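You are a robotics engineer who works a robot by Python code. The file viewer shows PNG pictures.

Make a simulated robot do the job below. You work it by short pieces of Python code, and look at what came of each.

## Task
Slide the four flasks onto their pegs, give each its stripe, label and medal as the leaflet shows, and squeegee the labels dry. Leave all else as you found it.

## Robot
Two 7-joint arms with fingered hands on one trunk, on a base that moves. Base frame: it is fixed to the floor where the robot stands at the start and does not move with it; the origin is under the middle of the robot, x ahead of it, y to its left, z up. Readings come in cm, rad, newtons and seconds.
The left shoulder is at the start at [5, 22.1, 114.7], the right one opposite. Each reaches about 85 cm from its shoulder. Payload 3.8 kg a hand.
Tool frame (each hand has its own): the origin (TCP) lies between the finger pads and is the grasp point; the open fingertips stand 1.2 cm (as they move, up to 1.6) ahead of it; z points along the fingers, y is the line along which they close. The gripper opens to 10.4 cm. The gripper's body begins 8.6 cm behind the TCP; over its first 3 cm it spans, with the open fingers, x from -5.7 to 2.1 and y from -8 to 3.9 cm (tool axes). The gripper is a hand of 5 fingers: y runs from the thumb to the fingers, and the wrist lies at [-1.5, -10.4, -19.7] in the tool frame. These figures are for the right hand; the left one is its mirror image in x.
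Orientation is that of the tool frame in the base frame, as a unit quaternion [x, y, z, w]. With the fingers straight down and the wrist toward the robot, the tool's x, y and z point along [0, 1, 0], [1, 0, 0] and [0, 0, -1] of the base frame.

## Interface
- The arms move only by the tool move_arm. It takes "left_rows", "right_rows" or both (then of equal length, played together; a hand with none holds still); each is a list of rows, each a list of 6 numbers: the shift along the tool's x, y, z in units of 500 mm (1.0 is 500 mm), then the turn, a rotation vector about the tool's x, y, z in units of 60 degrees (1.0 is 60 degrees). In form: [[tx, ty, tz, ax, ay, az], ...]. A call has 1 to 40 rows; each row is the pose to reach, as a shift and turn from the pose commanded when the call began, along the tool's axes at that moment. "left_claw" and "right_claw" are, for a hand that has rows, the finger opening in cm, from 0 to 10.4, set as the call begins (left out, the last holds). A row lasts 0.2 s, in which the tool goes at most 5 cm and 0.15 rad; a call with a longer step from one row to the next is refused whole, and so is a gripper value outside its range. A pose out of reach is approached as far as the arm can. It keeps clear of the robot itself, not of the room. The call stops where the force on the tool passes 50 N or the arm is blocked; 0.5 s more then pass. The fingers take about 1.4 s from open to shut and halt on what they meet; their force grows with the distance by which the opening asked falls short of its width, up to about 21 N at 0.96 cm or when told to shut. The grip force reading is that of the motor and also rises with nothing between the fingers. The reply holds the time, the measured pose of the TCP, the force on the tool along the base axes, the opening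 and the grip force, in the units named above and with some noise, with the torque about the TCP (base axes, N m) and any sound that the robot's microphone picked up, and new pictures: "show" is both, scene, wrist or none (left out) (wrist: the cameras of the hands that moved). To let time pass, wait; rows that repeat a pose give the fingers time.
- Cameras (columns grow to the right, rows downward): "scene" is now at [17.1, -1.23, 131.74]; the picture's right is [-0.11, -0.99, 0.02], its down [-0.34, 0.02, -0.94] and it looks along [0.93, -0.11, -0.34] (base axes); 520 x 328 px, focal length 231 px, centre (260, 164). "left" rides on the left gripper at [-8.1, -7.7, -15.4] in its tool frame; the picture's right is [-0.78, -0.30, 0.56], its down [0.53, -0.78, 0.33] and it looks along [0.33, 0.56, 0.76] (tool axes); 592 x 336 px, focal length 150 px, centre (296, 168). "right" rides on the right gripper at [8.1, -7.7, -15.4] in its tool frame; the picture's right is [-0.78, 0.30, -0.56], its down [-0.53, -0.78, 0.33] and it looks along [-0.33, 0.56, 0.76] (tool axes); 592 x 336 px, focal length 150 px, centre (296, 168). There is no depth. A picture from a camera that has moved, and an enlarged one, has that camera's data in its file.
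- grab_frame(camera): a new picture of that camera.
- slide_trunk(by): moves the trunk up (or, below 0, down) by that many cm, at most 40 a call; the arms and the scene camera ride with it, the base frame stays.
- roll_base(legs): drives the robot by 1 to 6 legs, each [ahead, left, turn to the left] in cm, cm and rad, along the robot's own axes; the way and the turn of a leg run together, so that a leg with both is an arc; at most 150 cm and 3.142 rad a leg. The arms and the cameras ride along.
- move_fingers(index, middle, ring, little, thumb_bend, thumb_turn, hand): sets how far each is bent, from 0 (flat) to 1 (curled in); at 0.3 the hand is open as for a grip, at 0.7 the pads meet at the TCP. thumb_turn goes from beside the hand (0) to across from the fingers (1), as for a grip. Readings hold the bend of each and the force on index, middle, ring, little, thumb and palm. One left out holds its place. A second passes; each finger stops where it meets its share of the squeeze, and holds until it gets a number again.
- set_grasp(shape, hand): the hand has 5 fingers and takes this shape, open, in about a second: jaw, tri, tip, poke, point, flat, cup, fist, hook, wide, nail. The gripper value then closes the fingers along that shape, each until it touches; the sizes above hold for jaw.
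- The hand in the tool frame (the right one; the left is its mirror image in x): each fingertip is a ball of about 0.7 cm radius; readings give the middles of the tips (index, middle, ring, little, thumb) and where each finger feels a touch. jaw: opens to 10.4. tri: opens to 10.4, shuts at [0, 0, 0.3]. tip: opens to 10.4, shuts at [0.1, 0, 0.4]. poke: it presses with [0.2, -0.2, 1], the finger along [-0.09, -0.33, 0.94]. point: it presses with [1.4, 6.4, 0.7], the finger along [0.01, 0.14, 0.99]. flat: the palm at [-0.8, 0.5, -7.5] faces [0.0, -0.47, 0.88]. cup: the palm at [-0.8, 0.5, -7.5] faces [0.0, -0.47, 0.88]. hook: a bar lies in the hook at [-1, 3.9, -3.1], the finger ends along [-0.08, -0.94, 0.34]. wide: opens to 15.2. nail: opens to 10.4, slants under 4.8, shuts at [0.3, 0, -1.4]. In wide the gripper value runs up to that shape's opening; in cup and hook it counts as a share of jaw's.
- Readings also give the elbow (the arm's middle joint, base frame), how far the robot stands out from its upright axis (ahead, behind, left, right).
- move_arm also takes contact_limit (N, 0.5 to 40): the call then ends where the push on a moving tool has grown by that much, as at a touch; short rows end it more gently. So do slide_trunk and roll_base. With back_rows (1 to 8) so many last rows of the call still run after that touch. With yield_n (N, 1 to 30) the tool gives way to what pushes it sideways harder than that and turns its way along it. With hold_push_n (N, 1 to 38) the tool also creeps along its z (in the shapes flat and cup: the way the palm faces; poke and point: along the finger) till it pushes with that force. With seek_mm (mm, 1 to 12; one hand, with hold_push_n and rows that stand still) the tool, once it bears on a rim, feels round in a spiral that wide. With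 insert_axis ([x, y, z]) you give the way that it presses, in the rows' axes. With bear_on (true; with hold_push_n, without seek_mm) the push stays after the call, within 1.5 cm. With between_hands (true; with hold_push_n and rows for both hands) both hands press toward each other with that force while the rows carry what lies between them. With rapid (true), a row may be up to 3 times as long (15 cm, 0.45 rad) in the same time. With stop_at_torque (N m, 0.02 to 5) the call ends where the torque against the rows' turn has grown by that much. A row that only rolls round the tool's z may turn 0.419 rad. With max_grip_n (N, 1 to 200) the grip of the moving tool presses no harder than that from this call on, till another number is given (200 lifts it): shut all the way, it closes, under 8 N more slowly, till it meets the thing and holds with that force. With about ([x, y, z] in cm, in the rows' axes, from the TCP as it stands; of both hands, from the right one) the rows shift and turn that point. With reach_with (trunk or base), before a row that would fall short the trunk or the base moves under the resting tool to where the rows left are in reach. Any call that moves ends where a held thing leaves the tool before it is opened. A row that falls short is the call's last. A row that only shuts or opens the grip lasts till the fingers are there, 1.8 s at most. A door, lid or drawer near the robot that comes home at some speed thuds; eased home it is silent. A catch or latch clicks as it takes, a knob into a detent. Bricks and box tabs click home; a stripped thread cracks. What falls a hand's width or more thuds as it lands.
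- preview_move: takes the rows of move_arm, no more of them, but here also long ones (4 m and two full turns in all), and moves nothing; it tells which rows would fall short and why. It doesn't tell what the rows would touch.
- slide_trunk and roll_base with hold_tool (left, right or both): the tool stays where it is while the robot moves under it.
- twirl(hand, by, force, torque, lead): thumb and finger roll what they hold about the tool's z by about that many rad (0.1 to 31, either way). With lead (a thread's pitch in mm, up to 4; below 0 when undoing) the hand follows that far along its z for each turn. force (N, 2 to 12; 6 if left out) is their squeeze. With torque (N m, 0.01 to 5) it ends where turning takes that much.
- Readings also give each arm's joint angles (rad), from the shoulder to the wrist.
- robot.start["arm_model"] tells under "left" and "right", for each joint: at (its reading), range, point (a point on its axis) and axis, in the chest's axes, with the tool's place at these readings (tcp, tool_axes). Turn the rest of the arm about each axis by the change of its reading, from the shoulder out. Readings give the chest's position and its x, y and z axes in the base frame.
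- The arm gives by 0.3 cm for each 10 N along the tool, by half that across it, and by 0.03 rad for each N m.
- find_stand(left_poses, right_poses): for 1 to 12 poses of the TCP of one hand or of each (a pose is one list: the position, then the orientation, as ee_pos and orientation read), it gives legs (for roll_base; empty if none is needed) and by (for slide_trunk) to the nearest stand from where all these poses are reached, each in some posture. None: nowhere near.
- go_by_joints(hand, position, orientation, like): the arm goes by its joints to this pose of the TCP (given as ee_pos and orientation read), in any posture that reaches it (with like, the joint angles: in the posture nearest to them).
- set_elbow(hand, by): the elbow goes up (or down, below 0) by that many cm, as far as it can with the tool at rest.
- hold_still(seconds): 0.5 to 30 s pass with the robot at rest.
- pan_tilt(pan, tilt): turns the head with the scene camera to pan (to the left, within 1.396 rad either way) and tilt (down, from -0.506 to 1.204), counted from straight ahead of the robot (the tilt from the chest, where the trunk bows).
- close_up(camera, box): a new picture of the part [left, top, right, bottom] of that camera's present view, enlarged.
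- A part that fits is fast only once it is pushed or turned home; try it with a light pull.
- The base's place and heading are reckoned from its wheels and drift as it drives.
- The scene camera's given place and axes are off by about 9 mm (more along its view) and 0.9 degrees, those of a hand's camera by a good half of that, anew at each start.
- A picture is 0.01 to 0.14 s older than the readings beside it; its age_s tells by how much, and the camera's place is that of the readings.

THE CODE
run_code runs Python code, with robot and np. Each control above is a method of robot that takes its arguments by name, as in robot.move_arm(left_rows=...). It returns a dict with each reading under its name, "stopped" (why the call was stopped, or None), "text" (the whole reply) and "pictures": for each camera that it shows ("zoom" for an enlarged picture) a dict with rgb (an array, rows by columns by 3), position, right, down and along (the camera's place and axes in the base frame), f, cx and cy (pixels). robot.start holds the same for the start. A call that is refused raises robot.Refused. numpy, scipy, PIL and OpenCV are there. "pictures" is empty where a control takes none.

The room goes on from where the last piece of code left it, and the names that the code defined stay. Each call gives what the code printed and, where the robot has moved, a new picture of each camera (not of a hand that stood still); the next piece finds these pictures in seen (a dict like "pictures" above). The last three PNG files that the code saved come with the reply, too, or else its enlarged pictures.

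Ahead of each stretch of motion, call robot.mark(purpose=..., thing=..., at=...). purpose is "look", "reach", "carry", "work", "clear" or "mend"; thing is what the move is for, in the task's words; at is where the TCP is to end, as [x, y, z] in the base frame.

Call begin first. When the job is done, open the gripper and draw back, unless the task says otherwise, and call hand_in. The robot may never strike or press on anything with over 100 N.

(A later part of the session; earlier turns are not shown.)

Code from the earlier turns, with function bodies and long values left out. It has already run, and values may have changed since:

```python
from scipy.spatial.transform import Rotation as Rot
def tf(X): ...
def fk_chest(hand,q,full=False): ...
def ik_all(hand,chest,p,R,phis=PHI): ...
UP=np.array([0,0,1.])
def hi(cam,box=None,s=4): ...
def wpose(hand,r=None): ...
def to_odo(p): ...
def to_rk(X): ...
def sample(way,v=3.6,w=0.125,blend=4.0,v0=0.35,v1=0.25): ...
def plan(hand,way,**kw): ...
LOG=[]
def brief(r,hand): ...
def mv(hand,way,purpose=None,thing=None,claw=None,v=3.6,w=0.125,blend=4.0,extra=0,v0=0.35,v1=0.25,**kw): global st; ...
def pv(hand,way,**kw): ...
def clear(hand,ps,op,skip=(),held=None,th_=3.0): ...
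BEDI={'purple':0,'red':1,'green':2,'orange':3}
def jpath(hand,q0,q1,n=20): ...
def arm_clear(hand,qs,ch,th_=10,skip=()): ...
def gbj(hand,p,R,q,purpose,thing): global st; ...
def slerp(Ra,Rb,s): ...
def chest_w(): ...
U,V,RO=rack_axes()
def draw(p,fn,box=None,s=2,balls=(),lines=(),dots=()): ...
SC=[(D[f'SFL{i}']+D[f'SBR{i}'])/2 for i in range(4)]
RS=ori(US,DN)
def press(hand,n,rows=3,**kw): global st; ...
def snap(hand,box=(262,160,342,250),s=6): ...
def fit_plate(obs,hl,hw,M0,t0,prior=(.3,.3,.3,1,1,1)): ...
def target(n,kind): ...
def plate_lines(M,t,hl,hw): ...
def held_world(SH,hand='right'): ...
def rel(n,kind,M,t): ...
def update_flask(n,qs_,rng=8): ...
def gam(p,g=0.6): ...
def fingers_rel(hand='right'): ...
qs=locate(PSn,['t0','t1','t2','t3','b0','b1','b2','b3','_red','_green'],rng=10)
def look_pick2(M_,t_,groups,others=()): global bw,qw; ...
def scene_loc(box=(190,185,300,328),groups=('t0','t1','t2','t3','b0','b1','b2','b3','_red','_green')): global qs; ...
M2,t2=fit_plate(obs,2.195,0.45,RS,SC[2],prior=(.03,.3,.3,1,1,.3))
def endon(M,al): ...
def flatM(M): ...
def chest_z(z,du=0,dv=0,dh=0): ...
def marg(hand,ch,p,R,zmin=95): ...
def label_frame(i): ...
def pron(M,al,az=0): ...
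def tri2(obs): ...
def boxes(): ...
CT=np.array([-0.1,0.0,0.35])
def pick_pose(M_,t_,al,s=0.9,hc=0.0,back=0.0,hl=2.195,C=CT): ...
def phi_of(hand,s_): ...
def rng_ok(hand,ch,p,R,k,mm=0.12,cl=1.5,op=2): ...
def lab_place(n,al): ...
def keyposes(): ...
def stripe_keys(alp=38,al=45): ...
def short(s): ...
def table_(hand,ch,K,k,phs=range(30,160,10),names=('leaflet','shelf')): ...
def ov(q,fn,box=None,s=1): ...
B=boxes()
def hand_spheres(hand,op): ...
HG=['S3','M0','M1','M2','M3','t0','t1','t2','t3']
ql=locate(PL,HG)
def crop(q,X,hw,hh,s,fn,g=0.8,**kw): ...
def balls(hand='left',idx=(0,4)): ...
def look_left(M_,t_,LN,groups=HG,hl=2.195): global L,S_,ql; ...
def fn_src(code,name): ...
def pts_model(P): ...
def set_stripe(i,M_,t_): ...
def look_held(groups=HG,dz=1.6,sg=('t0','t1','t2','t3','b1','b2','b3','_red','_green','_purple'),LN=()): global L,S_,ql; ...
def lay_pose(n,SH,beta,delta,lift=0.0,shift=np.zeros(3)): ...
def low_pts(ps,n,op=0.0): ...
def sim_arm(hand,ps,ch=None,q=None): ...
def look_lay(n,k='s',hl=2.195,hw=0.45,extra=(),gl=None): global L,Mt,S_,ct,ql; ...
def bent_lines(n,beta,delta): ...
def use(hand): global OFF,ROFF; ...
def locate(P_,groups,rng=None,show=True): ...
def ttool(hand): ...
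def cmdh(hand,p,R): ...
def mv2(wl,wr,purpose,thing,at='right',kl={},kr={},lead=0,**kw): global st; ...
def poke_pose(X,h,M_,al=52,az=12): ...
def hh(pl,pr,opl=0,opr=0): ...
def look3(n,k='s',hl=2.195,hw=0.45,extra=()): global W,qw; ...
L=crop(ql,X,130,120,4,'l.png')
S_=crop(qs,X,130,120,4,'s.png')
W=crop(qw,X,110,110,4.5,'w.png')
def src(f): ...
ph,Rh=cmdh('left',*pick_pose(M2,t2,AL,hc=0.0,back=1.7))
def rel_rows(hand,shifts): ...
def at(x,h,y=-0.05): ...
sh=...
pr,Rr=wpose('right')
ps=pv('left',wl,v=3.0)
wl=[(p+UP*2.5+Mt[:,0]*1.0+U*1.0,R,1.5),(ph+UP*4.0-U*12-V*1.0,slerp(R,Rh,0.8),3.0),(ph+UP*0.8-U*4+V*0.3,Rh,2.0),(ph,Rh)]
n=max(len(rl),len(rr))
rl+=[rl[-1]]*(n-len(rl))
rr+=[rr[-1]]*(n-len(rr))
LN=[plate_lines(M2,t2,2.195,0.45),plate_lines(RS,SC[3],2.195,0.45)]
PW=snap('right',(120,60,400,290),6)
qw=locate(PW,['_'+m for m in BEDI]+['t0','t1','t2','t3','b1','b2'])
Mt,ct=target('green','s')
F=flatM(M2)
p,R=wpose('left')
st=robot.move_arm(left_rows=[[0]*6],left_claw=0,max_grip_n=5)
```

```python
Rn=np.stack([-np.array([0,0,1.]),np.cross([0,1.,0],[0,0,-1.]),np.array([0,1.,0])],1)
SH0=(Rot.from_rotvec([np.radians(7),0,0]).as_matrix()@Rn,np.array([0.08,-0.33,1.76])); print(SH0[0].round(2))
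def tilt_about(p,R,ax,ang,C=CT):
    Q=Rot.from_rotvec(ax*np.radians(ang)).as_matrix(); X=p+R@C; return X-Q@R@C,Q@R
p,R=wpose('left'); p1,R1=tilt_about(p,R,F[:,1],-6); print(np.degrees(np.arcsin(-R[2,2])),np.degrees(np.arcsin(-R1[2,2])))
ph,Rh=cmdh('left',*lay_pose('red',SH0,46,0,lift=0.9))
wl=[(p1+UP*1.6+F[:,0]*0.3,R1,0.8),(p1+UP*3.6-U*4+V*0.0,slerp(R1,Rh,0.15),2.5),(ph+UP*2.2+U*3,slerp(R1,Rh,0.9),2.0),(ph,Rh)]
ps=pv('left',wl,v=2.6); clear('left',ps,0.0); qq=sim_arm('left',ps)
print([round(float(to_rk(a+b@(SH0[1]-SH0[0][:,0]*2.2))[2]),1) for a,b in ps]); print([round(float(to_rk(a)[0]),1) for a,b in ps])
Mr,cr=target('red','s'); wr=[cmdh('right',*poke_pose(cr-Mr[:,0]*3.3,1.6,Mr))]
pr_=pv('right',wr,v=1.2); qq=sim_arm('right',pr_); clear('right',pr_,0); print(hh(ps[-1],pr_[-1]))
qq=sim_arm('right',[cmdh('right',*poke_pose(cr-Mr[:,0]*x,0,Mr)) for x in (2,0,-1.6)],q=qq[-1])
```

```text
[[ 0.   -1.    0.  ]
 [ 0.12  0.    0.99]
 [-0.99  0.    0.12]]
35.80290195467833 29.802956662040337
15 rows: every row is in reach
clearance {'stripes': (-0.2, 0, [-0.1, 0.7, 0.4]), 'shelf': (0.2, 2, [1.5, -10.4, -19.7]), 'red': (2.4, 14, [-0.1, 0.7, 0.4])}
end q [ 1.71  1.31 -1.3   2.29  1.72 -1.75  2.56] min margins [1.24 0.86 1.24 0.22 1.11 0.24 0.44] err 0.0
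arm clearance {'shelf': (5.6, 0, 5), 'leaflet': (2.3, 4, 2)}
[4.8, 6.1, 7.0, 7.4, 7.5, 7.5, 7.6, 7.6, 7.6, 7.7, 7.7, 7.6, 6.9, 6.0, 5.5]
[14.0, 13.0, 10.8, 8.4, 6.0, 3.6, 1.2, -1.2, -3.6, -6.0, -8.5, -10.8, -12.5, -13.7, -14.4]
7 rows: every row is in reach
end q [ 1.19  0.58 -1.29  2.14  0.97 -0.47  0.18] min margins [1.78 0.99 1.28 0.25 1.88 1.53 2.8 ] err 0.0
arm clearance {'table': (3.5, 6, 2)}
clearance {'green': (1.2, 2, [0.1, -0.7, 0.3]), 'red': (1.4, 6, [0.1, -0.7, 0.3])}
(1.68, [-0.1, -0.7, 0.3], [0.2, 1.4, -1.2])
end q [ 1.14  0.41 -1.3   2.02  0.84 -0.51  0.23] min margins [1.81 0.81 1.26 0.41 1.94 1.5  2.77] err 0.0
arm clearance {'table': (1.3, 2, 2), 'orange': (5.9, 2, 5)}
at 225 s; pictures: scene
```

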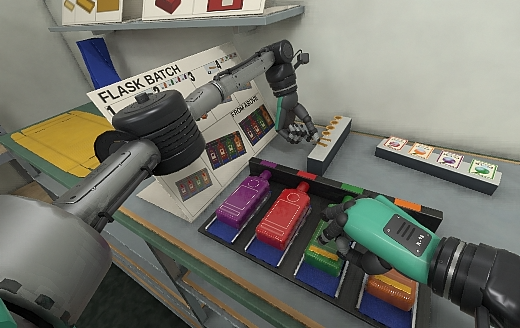

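```python
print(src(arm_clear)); ch=chest_w()
P=fk_chest('left',np.array(st['left_joint angles']),True)[2]@ch[1].T+ch[0]
for x in P: print(tf(x).round(1))
print(tf(p+R@[1.5,-10.4,-19.7]).round(1), B['table'])
for al in (52,56,60):
    K={'a':poke_pose(cr-Mr[:,0]*1.7,0,Mr,al=al),'b':poke_pose(cr+Mr[:,0]*1.6,0,Mr,al=al)}
    q=np.array(st['right_joint angles']); ps_=sample([wpose('right'),K['a'],K['b']],v=1)
    qq=sim_arm('right',ps_); print(al,tf(fk_chest('right',qq[-1],True)[2][3]@ch[1].T+ch[0]).round(1),hh(lay_pose('red',SH0,46,10.6),K['a']))
draw(gam(hi('scene',[220,0,340,110],6),0.8),'a.png',None,1.3)
```

```text
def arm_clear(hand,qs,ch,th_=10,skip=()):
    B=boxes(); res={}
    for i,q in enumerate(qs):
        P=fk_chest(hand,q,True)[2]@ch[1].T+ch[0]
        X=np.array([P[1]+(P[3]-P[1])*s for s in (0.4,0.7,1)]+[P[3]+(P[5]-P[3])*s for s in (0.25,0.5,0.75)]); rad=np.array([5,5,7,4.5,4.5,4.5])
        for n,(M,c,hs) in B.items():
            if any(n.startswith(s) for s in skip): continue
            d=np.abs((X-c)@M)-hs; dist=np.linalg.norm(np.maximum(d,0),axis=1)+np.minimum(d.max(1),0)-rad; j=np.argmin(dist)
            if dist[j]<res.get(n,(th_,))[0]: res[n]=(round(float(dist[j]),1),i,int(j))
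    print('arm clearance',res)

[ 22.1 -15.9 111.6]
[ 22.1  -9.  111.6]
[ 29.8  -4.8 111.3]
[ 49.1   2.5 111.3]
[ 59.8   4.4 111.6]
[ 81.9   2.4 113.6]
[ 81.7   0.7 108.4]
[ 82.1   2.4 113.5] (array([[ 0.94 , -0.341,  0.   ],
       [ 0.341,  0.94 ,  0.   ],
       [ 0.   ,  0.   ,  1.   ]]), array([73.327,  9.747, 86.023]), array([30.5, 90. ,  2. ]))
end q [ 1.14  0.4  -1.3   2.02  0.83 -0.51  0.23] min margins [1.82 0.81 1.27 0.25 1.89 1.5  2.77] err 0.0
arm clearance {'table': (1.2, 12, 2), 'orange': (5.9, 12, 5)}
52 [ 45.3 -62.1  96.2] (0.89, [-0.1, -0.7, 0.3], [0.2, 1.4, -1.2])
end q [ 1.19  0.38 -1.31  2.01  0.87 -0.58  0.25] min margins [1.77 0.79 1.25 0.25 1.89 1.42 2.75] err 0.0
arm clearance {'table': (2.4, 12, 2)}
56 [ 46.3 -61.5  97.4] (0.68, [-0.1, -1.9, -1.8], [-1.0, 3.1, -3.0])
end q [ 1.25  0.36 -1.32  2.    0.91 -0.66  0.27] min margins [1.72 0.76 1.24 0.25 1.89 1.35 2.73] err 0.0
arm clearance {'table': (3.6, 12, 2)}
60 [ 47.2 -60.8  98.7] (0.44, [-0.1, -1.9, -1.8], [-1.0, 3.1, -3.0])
at 225 s; pictures: a.png
```

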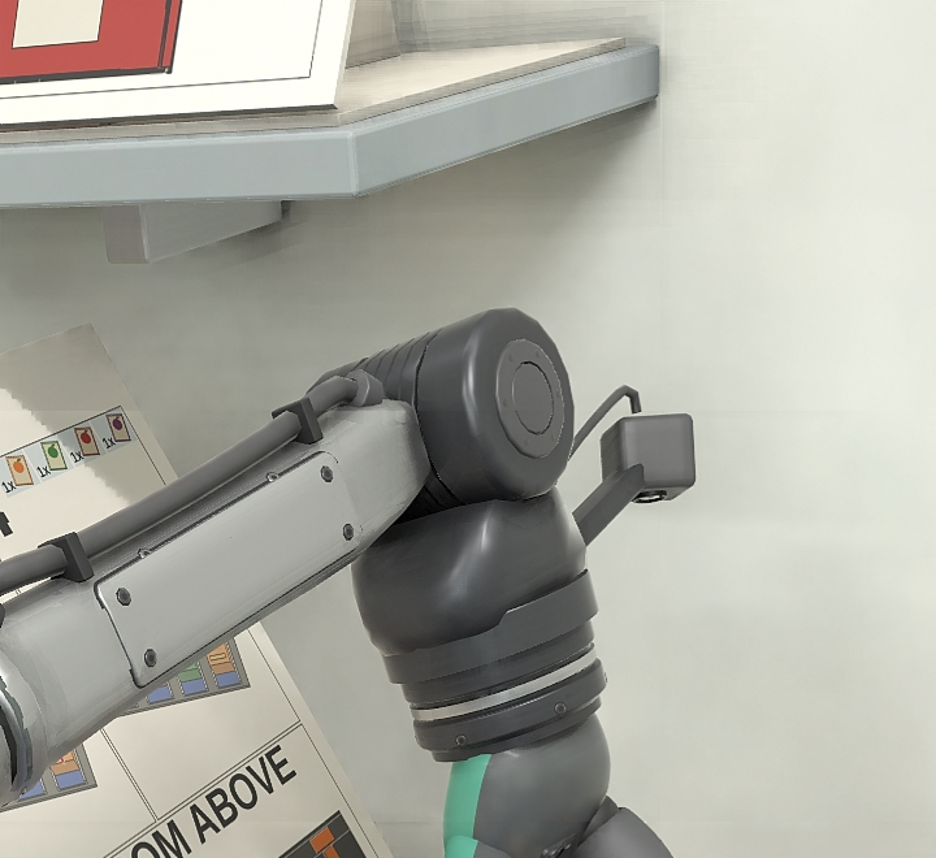

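```python
mv('left',wl,'carry','stripe',v=2.6,v0=0.25)
look_lay('red',extra=lambda:[plate_lines(*held_world(SH0,'left'),2.195,0.45)])
table_('right',chest_w(),{'hov':poke_pose(cr-Mr[:,0]*3.3,1.6,Mr),'a':poke_pose(cr-Mr[:,0]*1.7,0,Mr),'b':poke_pose(cr+Mr[:,0]*1.6,0,Mr)},0,range(50,120,10),names=('table',))
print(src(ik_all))
```

```text
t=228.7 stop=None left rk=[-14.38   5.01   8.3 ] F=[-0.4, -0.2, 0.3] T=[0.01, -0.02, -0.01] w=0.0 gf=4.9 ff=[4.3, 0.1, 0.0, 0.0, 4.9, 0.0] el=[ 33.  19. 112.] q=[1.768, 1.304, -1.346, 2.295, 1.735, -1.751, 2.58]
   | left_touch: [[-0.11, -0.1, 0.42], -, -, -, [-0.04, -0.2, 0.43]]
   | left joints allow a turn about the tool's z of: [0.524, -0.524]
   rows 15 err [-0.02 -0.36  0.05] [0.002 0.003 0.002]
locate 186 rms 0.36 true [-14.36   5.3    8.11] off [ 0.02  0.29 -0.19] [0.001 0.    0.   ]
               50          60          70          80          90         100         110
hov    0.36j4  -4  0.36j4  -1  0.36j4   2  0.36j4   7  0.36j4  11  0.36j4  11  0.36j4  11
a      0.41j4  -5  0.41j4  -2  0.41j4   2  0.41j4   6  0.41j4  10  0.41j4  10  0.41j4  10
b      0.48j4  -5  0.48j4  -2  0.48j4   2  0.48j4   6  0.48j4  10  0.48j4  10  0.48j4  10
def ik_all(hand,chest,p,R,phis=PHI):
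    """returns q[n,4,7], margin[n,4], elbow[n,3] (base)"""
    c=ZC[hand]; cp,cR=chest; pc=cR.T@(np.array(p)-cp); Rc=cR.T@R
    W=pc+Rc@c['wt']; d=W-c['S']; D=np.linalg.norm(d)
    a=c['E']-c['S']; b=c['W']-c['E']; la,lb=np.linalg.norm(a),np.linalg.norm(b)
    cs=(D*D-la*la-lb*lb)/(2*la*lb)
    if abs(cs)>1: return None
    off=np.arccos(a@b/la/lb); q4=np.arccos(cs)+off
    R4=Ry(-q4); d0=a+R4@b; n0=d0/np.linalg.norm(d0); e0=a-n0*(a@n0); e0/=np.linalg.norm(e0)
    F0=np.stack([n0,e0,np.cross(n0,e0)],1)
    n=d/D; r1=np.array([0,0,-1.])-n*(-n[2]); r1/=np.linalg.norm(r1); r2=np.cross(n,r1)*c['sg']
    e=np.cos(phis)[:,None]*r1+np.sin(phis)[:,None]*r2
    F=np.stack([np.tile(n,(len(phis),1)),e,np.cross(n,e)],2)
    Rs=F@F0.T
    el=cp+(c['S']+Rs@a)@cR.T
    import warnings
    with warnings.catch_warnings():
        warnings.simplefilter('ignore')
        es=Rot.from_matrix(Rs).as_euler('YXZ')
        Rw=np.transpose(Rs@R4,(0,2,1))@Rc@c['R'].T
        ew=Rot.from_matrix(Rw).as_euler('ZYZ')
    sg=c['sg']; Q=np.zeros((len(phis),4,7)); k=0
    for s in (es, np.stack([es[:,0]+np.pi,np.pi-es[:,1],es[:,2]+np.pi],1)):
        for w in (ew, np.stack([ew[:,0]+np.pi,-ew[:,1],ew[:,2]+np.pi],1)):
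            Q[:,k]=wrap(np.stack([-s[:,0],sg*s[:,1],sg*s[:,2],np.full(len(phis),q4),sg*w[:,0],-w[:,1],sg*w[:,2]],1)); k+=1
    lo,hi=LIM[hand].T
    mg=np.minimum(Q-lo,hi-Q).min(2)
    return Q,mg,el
at 229 s; pictures: scene, left, l.png, s.png
```

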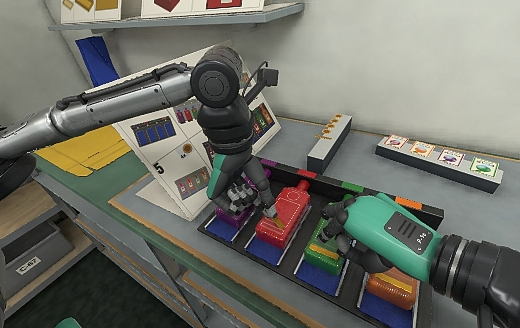

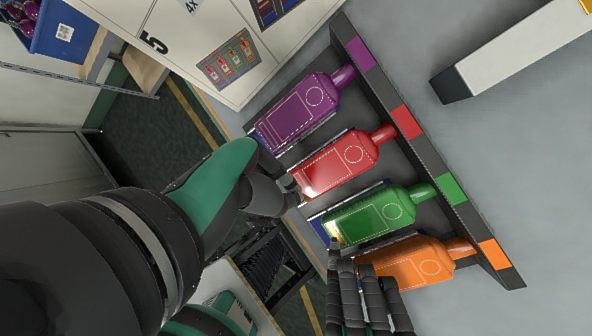

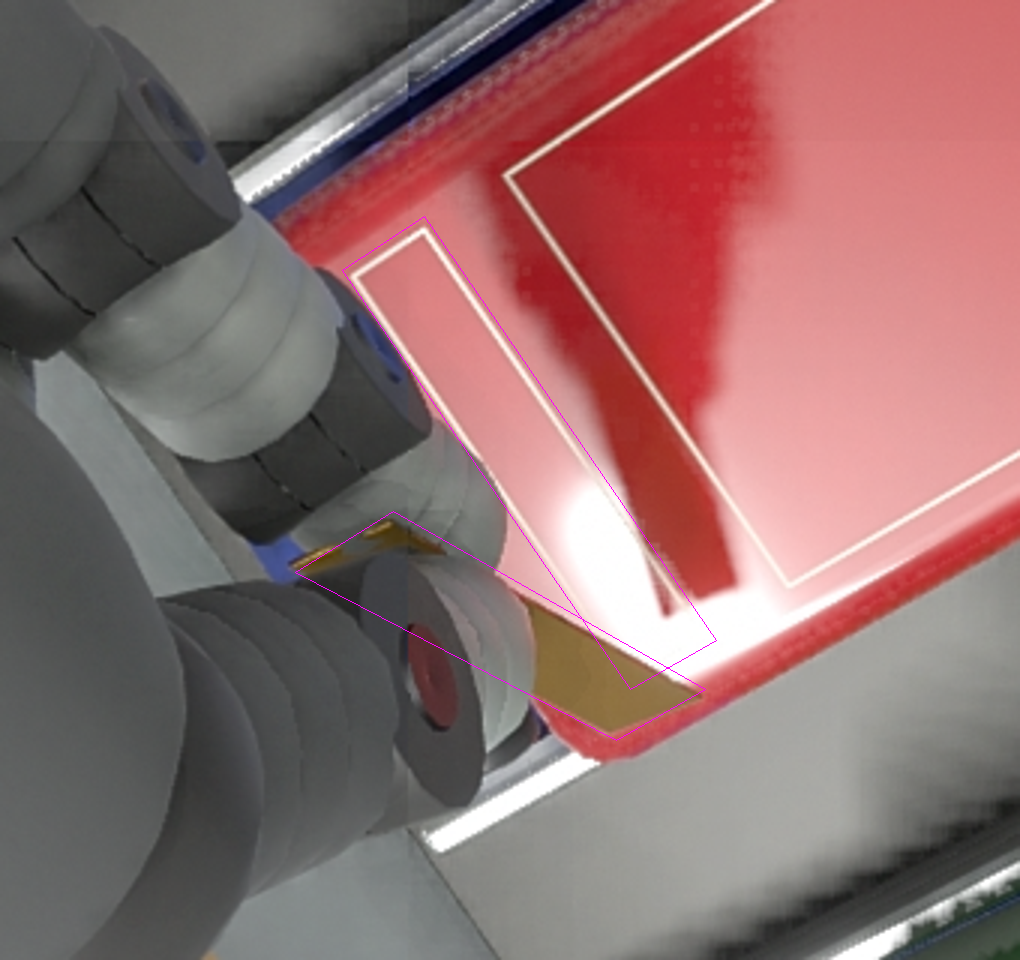

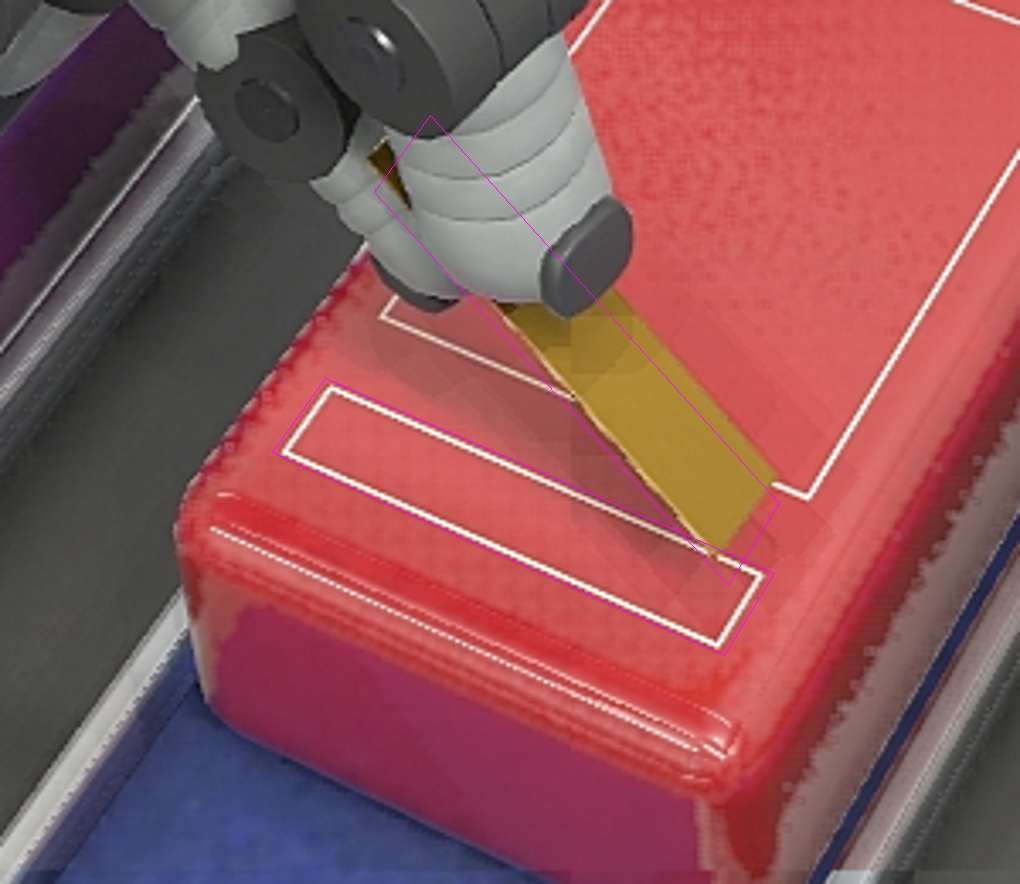

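```python
update_flask('red',[ql,qs]); Mt,ct=target('red','s')
p,R=ttool('left'); M0,t0=held_world(SH0,'left')
obs=[(qs,'FL',S_(368,158)),(qs,'FR',S_(714,556)),(qs,'BR',S_(777,481)),(qs,'B',S_(625,298)),(qs,'F',S_(505,318)),(ql,'BR',L(700,692)),(ql,'FR',L(612,736)),(ql,'B',L(530,600)),(ql,'F',L(540,697)),(ql,'BL',L(393,519)),(ql,'FL',L(291,566))]
M,t=fit_plate(obs,2.195,0.45,M0,t0,prior=(.5,.5,.5,1,1,1))
SH=(R.T@M,R.T@(t-p)); print(np.degrees(Rot.from_matrix(M0.T@M).as_rotvec()).round(1),SH[1].round(2)); print('pinch on sheet',(M.T@(p+R@[-0.08,-0.15,0.42]-t)).round(2))
rel('red','s',M,t); print([((x-ct)@Mt).round(2) for x in plate_lines(M,t,2.195,0.45)[:4]])
for dl in (0,10.6): 
    ps_=lay_pose('red',SH,46,dl); print(dl,to_rk(ps_[0]).round(2),low_pts(ps_,'red')[0])
table_('left',chest_w(),{'lay':lay_pose('red',SH,46,10.6)},0,range(50,120,10))
```

```text
red 71 rms 0.15 [-9.907  4.72  -0.001] -> [-9.91   4.72  -0.001]
plate rms 0.685 sd [0.6 0.1 0.1] [0.   0.   0.01]
[-7.1  0.8  0.7] [ 0.   -0.43  1.52]
pinch on sheet [1.12 0.05 0.16]
vs target (left,far,down): [-0.67  0.11 -2.79] rot deg [-6.3 46.9  3.6]
[array([ 0.78,  0.58, -4.43]), array([ 0.87, -0.31, -4.37]), array([-2.13, -0.37, -1.16]), array([-2.22,  0.52, -1.22])]
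0 [-14.52   5.32   6.91] ([-0.1, 0.7, 0.4], 1.07)
10.6 [-14.52   6.03   5.78] ([-0.1, 0.7, 0.4], -0.06)
               50          60          70          80          90         100         110
lay   -0.25j6   6 -0.10j6   7  0.05j6   7  0.20j6   8  0.24j4  10  0.24j4  11 -0.05j3  13
at 229 s; pictures: none, as the robot has not moved
```

```python
print(st['left_fingertips'][0],st['left_fingertips'][4])
pp,RR=lay_pose('red',SH,46,10.3); print('index ball',((pp+RR@np.array(st['left_fingertips'][0])-ct)@Mt).round(2))
s_=-Mt[:,0]*0.12
way=[(*cmdh('left',*lay_pose('red',SH,46,0,lift=0.3,shift=s_)),0.15)]+[(*cmdh('left',*lay_pose('red',SH,46,d,shift=s_)),0.1) for d in (0,2.5,5,7.5,9.5)]
ps=pv('left',way,v=0.45); qq=sim_arm('left',ps)
mv('left',way,'carry','stripe',v=0.45)
look_lay('red',extra=lambda:bent_lines('red',46,9.5))
p,R=ttool('left'); print(((p-lay_pose('red',SH,46,9.5)[0])@Mt).round(2)); fingers_rel('left')
```

```text
[-0.17, 0.36, 0.44] [0.06, -0.73, 0.31]
index ball [ 1.32  0.07 -0.88]
8 rows: every row is in reach
end q [ 1.73  1.31 -1.38  2.27  1.75 -1.73  2.64] min margins [1.2  1.25 1.19 0.22 1.08 0.25 0.33] err 0.0
arm clearance {}
t=230.5 stop=None left rk=[-14.43   5.66   5.97] F=[0.1, 0.5, 0.0] T=[0.01, -0.02, 0.0] w=0.0 gf=5.0 ff=[4.3, 0.0, 0.0, 0.0, 5.0, 0.0] el=[ 32.  19. 111.] q=[1.717, 1.318, -1.374, 2.269, 1.738, -1.726, 2.635]
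   | left_touch: [[-0.07, -0.12, 0.36], -, -, -, [-0.04, -0.11, 0.41]]
   | left joints allow a turn about the tool's z of: [0.698, -0.524]
   rows 8 err [ 0.11  0.09 -0.14] [ 0.    -0.007 -0.001]
locate 181 rms 0.36 true [-14.47   5.85   5.88] off [-0.04  0.19 -0.08] [ 0.001  0.    -0.002]
[-0.13  0.05  0.03]
index [ 1.16  0.13 -0.95]
middle [ 4.34 -0.92 -6.32]
ring [ 4.35 -2.42 -7.17]
little [ 4.47 -3.48 -7.72]
thumb [ 0.36  0.03 -1.73]
touch [ 0.82  0.09 -1.31]
touch [ 0.79  0.05 -1.27]
at 231 s; pictures: scene, left, l.png, s.png
```

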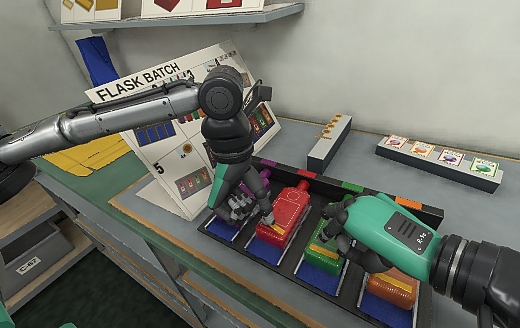

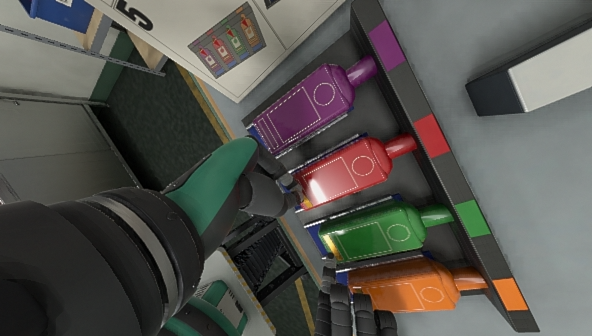

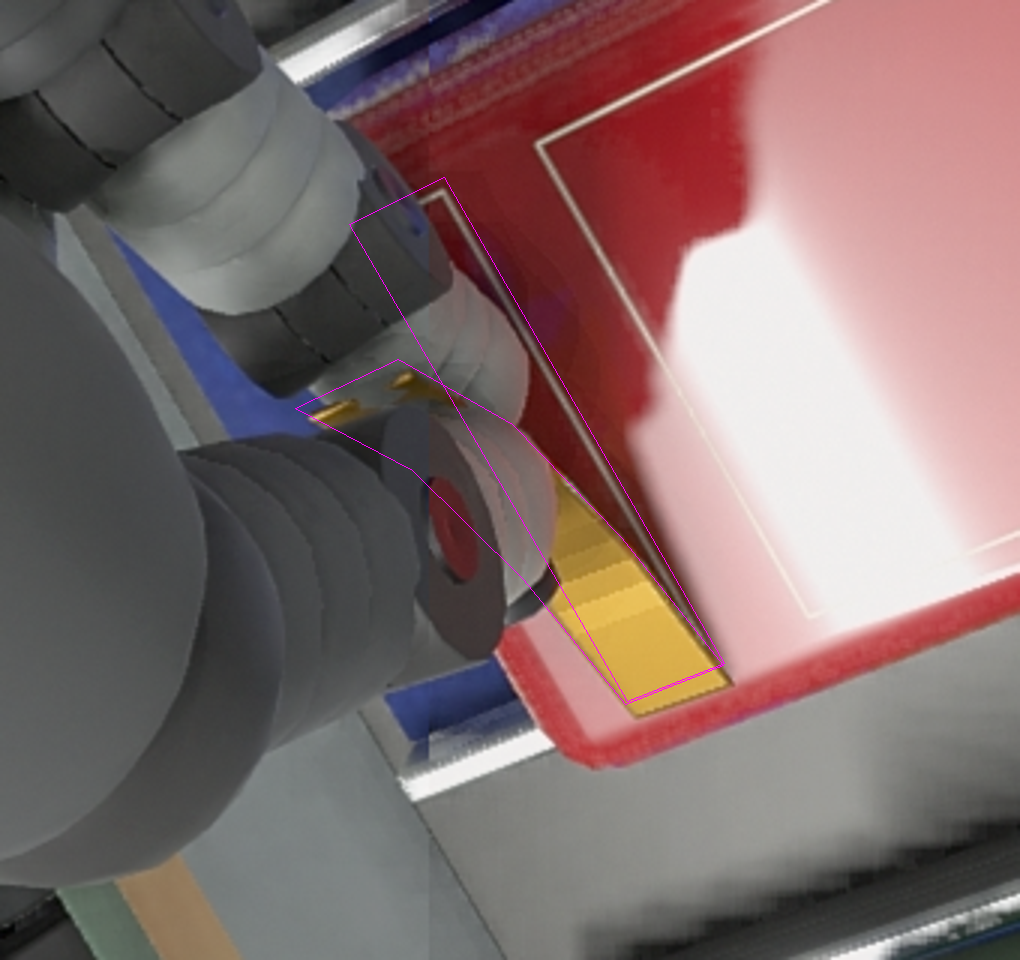

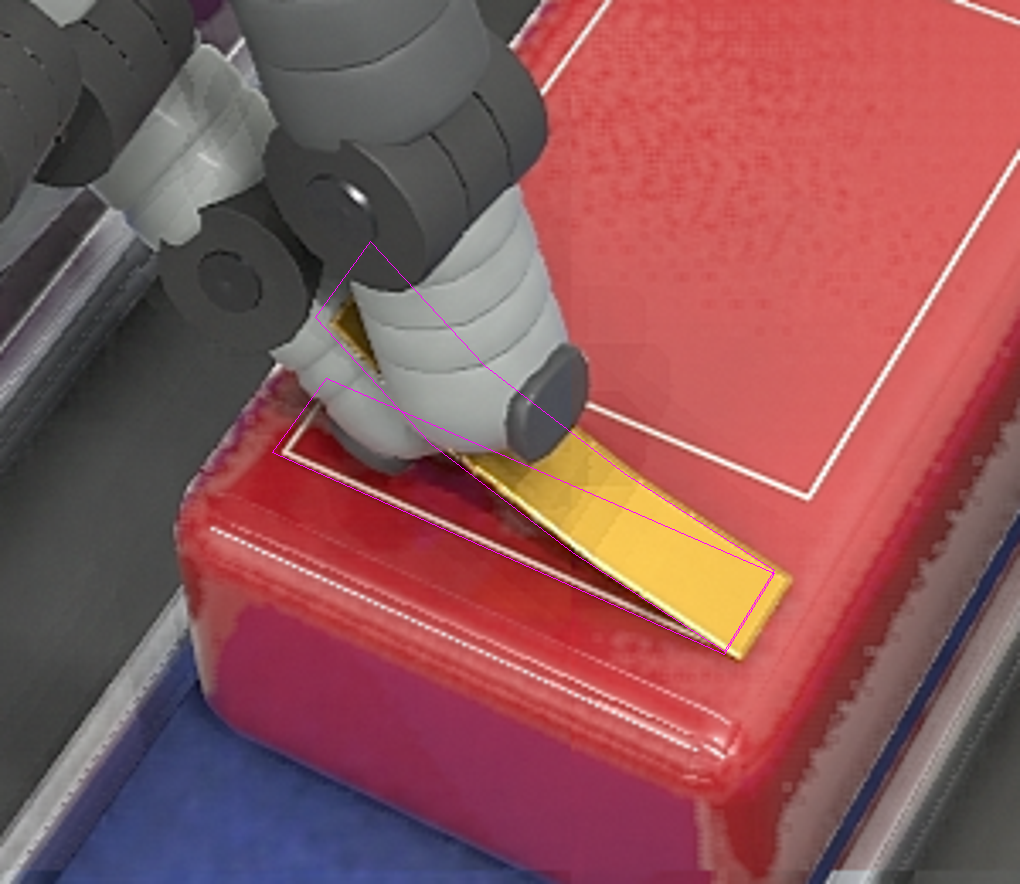

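```python
ph,Rh=cmdh('right',*poke_pose(ct-Mt[:,0]*2.3,1.3,Mt))
Q,mg,el=ik_all('right',chest_w(),ph,Rh,np.radians([85])); qh=Q[0,0]; q0=np.array(st['right_joint angles']); print(qh.round(2),q0,tf(el[0]).round(1))
ps=jpath('right',q0,qh,10); print([to_rk(a).round(1).tolist() for a,b in ps]); clear('right',ps,0); print(min(hh(ttool('left'),x)[0] for x in ps))
```

```text
[ 1.44  0.58 -1.52  2.13  0.77 -0.34  0.54] [ 1.154  0.78  -1.237  2.281  0.981 -0.443  0.206] [ 47.1 -66.8 103.5]
[[-14.3, -4.4, 7.2], [-14.2, -3.6, 7.3], [-14.2, -2.8, 7.3], [-14.2, -2.1, 7.3], [-14.2, -1.4, 7.2], [-14.2, -0.7, 7.1], [-14.2, -0.0, 7.0], [-14.3, 0.7, 6.9], [-14.3, 1.3, 6.7], [-14.4, 1.9, 6.5]]
clearance {'green': (1.4, 0, [0.1, -0.7, 0.3]), 'red': (0.7, 9, [0.1, -0.7, 0.3])}
1.25
at 231 s; pictures: none, as the robot has not moved
```

```python
gbj('right',ph,Rh,qh,'reach','stripe on the red flask')
look3('red'); fingers_rel('left')
```

```text
t=231.7 stop=None right rk=[-14.42   1.92   6.51] F=[0.9, 0.4, -0.2] T=[0.01, 0.01, 0.0] w=0.01 gf=0.0 ff=[0.0, 0.0, 0.1, 0.1, 0.1, 0.0] el=[ 47. -66. 103.] q=[1.435, 0.579, -1.517, 2.119, 0.799, -0.339, 0.503]
   | left_touch: [[-0.1, -0.09, 0.28], -, -, -, [-0.09, -0.17, 0.37]]
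locate 173 rms 0.35 true [-14.46   5.81   5.86] off [-0.05  0.2  -0.09] [ 0.001  0.    -0.002]
locate 52 rms 0.28 true [-14.41   2.     6.49] off [ 0.    0.08 -0.01] [ 0.001 -0.001 -0.001]
right tip [-2.46 -0.1  -1.99]
index [ 1.12  0.14 -0.93]
middle [ 4.29 -0.91 -6.3 ]
ring [ 4.39 -2.37 -6.97]
little [ 4.61 -3.6  -7.71]
thumb [ 0.32  0.04 -1.71]
touch [ 0.85  0.12 -1.33]
touch [ 0.74  0.12 -1.31]
at 232 s; pictures: scene, right, l.png, s.png, w.png
```

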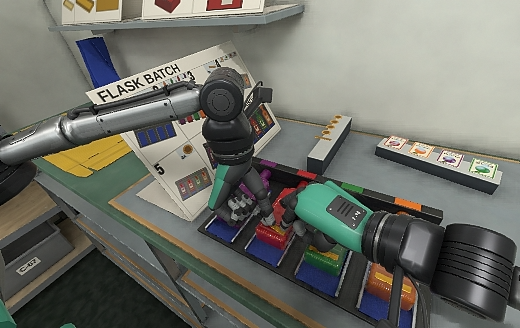

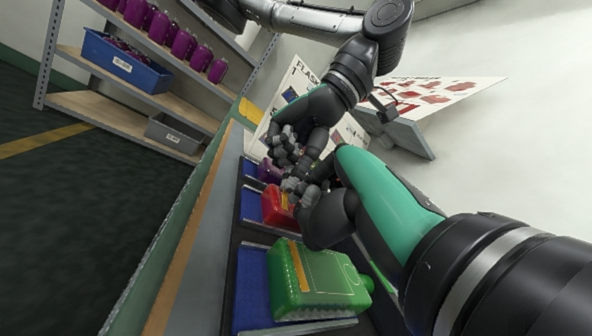

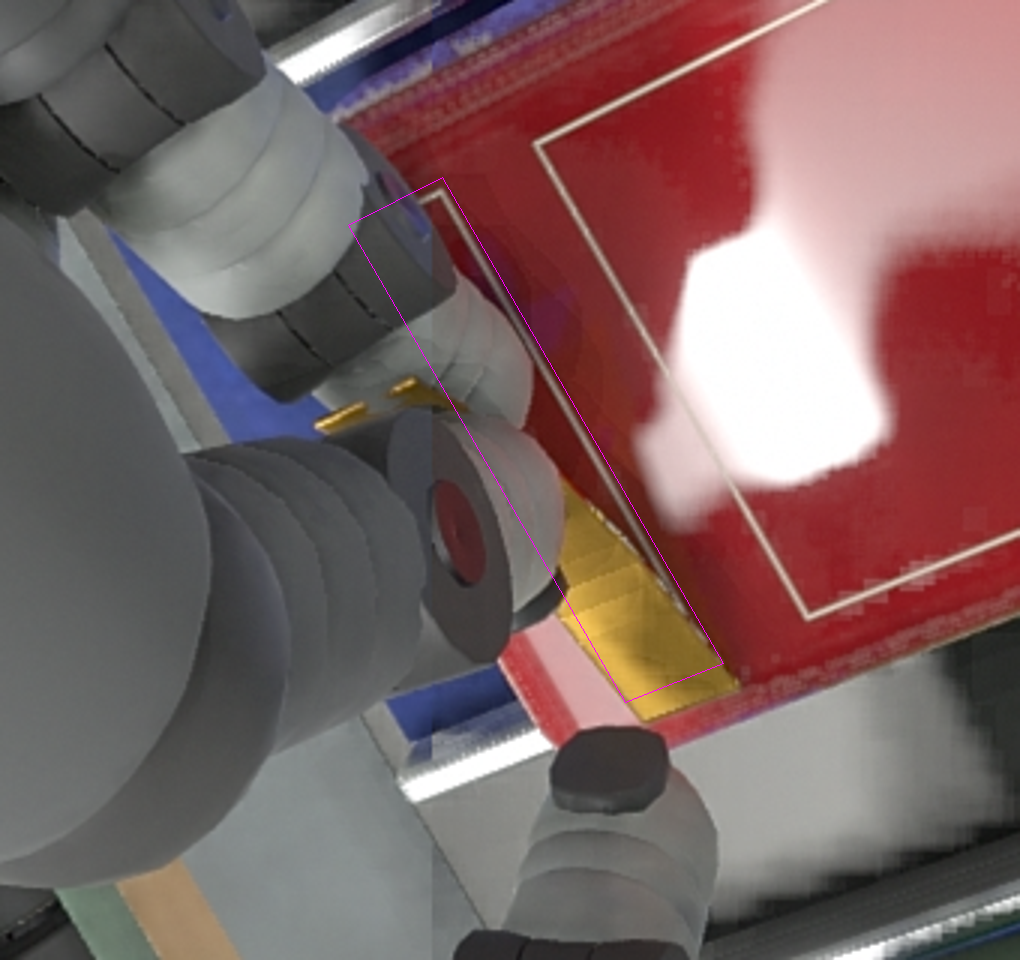

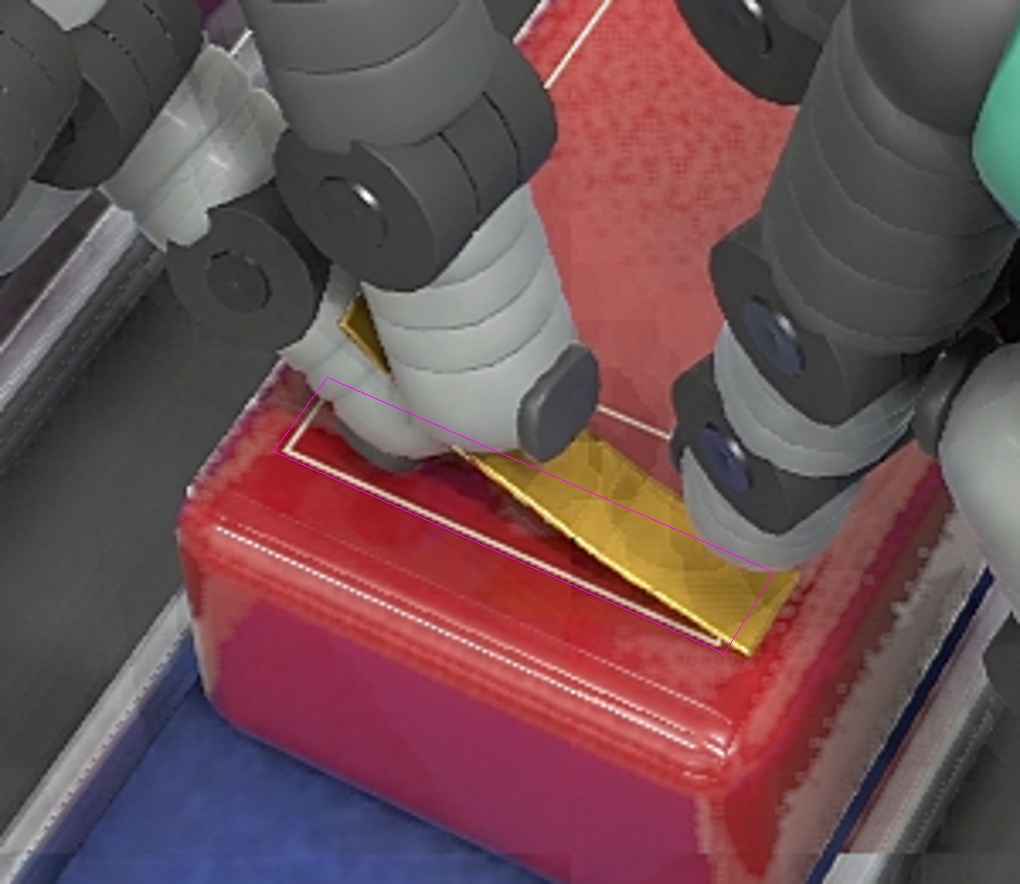

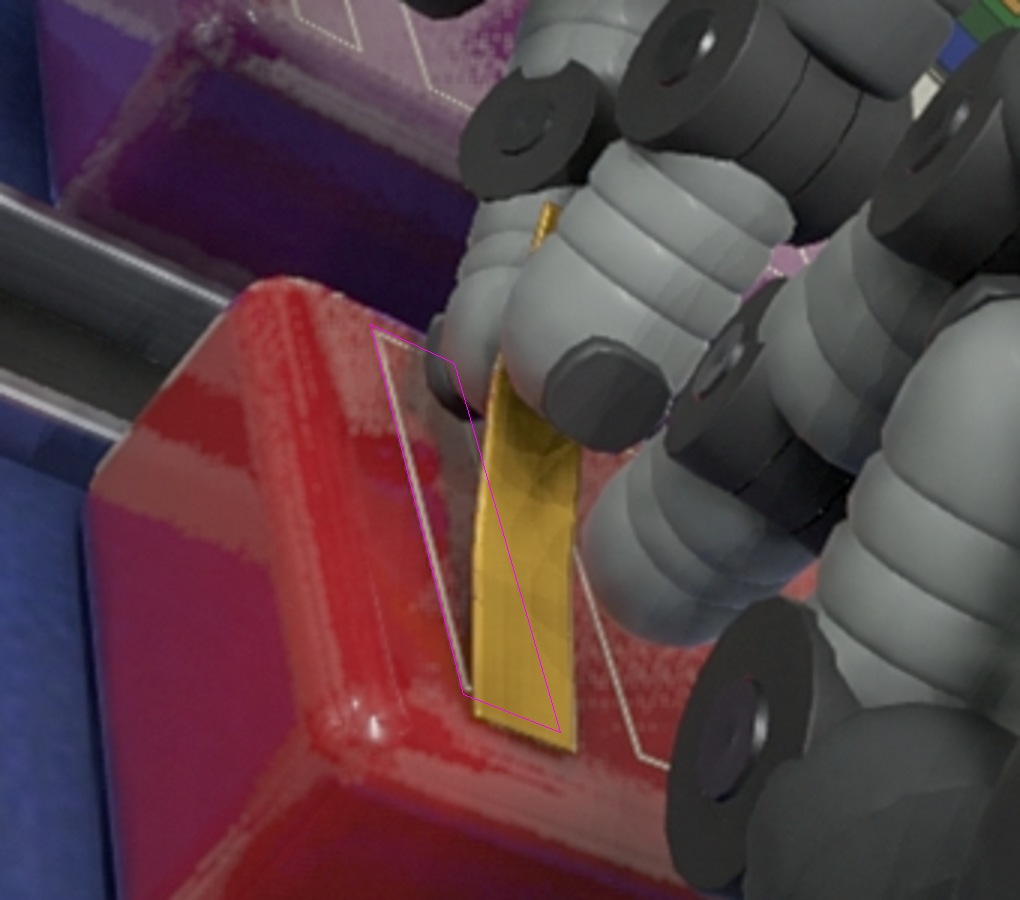

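```python
def tri_rel(*obs):
    X=tri2([(q,m(*x)) for q,m,x in obs]); return ((X-ct)@Mt).round(2)
print('near free',tri_rel((ql,L,(645,720)),(qs,S_,(750,653)),(qw,W,(474,714))))
print('far free',tri_rel((ql,L,(739,688)),(qs,S_,(800,574)),(qw,W,(576,750))))
print('near held',tri_rel((ql,L,(314,426)),(qs,S_,(339,323)),(qw,W,(546,204))))
```

```text
near free [-2.38 -0.38 -0.01]
far free [-2.41  0.49 -0.06]
near held [ 1.34 -0.4  -2.14]
at 232 s; pictures: none, as the robot has not moved
```

```python
mv('right',[cmdh('right',*poke_pose(ct-Mt[:,0]*1.8+Mt[:,1]*0.05,0.15,Mt))],'work','stripe on the red flask',v=1.0,v0=0.3,v1=0.15)
press('right',8)
print(st['right_finger forces'][0])
if st['right_finger forces'][0]<5: press('right',8)
p,R=wpose('left')
mv('left',[(p+Mt[:,0]*0.4+UP*0.12,R,0.2),(p+Mt[:,0]*1.9+UP*0.1,R)],'clear','stripe on the red flask',claw=0.9,v=0.3,v0=0.1,v1=0.2,contact_limit=5)
look3('red'); fingers_rel('left'); fingers_rel('right'); print(st['left_finger forces'],st['right_finger forces'])
```

```text
t=232.7 stop=None right rk=[-14.29   2.28   5.55] F=[0.7, -0.2, -0.1] T=[0.0, 0.02, 0.0] w=0.01 gf=0.1 ff=[0.1, 0.1, 0.1, 0.1, 0.0, 0.0] el=[ 47. -66. 102.] q=[1.386, 0.565, -1.504, 2.107, 0.75, -0.349, 0.506]
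   | left_touch: [[-0.12, -0.12, 0.31], -, -, -, [-0.11, -0.14, 0.51]]
   | right joints allow a turn about the tool's z of: [1.92, -2.793]
   rows 4 err [ 0.1  -0.09  0.19] [-0.003 -0.001 -0.005]
t=233.7 stop=None right rk=[-14.29   2.57   5.04] F=[-0.4, -0.8, 5.3] T=[0.0, 0.03, -0.01] w=0.01 gf=0.0 ff=[5.3, 0.0, 0.0, 0.0, 0.0, 0.1] el=[ 47. -66. 102.] q=[1.368, 0.557, -1.508, 2.091, 0.738, -0.333, 0.499]
   | left_mean force: [-0.19, -0.35, 0.04]
   | left_touch: [[-0.06, -0.07, 0.36], -, -, -, [-0.17, -0.18, 0.36]]
   | right_mean force: [0.01, -0.41, 3.24]
   | right_touch: [[0.21, 0.04, 0.69], -, -, -, -]
   | right joints allow a turn about the tool's z of: [1.92, -2.793]
[0.18, 0.2, 0.36] [0.63, -0.27, -4.11]
5.3
t=236.0 stop=None left rk=[-14.44   7.63   5.99] F=[-0.3, 0.9, -0.4] T=[0.02, 0.01, 0.0] w=0.58 gf=0.0 ff=[0.6, 0.0, 0.0, 0.0, 0.0, 0.1] el=[ 31.  19. 111.] q=[1.707, 1.374, -1.368, 2.26, 1.733, -1.728, 2.569]
   | left_touch: [[0.06, 0.61, 0.16], -, -, -, -]
   | right_touch: [[0.33, -0.32, 0.52], -, -, -, -]
   | left joints allow a turn about the tool's z of: [0.698, -0.524]
   rows 9 err [ 0.2   0.09 -0.1 ] [-0.  0. -0.]
locate 152 rms 0.44 true [-14.51   7.78   5.95] off [-0.07  0.16 -0.04] [ 0.001 -0.001 -0.002]
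locate 38 rms 0.37 true [-14.33   2.65   4.95] off [-0.08  0.03 -0.06] [-0.001  0.002  0.   ]
right tip [-1.95 -0.07 -0.29]
index [ 3.67 -0.11 -0.44]
middle [ 5.55 -0.87 -5.5 ]
ring [ 5.71 -2.47 -6.64]
little [ 5.85 -3.54 -7.25]
thumb [ 1.94  0.02 -2.07]
touch [ 3.43 -0.17 -1.1 ]
index [-1.95 -0.07 -0.29]
middle [-5.39  0.34 -4.04]
ring [-6.44  1.75 -4.46]
little [-7.15  2.78 -4.91]
thumb [-4.64 -1.06 -3.66]
touch [-1.93 -0.17  0.01]
[0.6, 0.0, 0.0, 0.0, 0.0, 0.1] [5.8, 0.1, 0.0, 0.0, 0.0, 0.0]
at 236 s; pictures: scene, right, left, l.png, s.png, w.png
```

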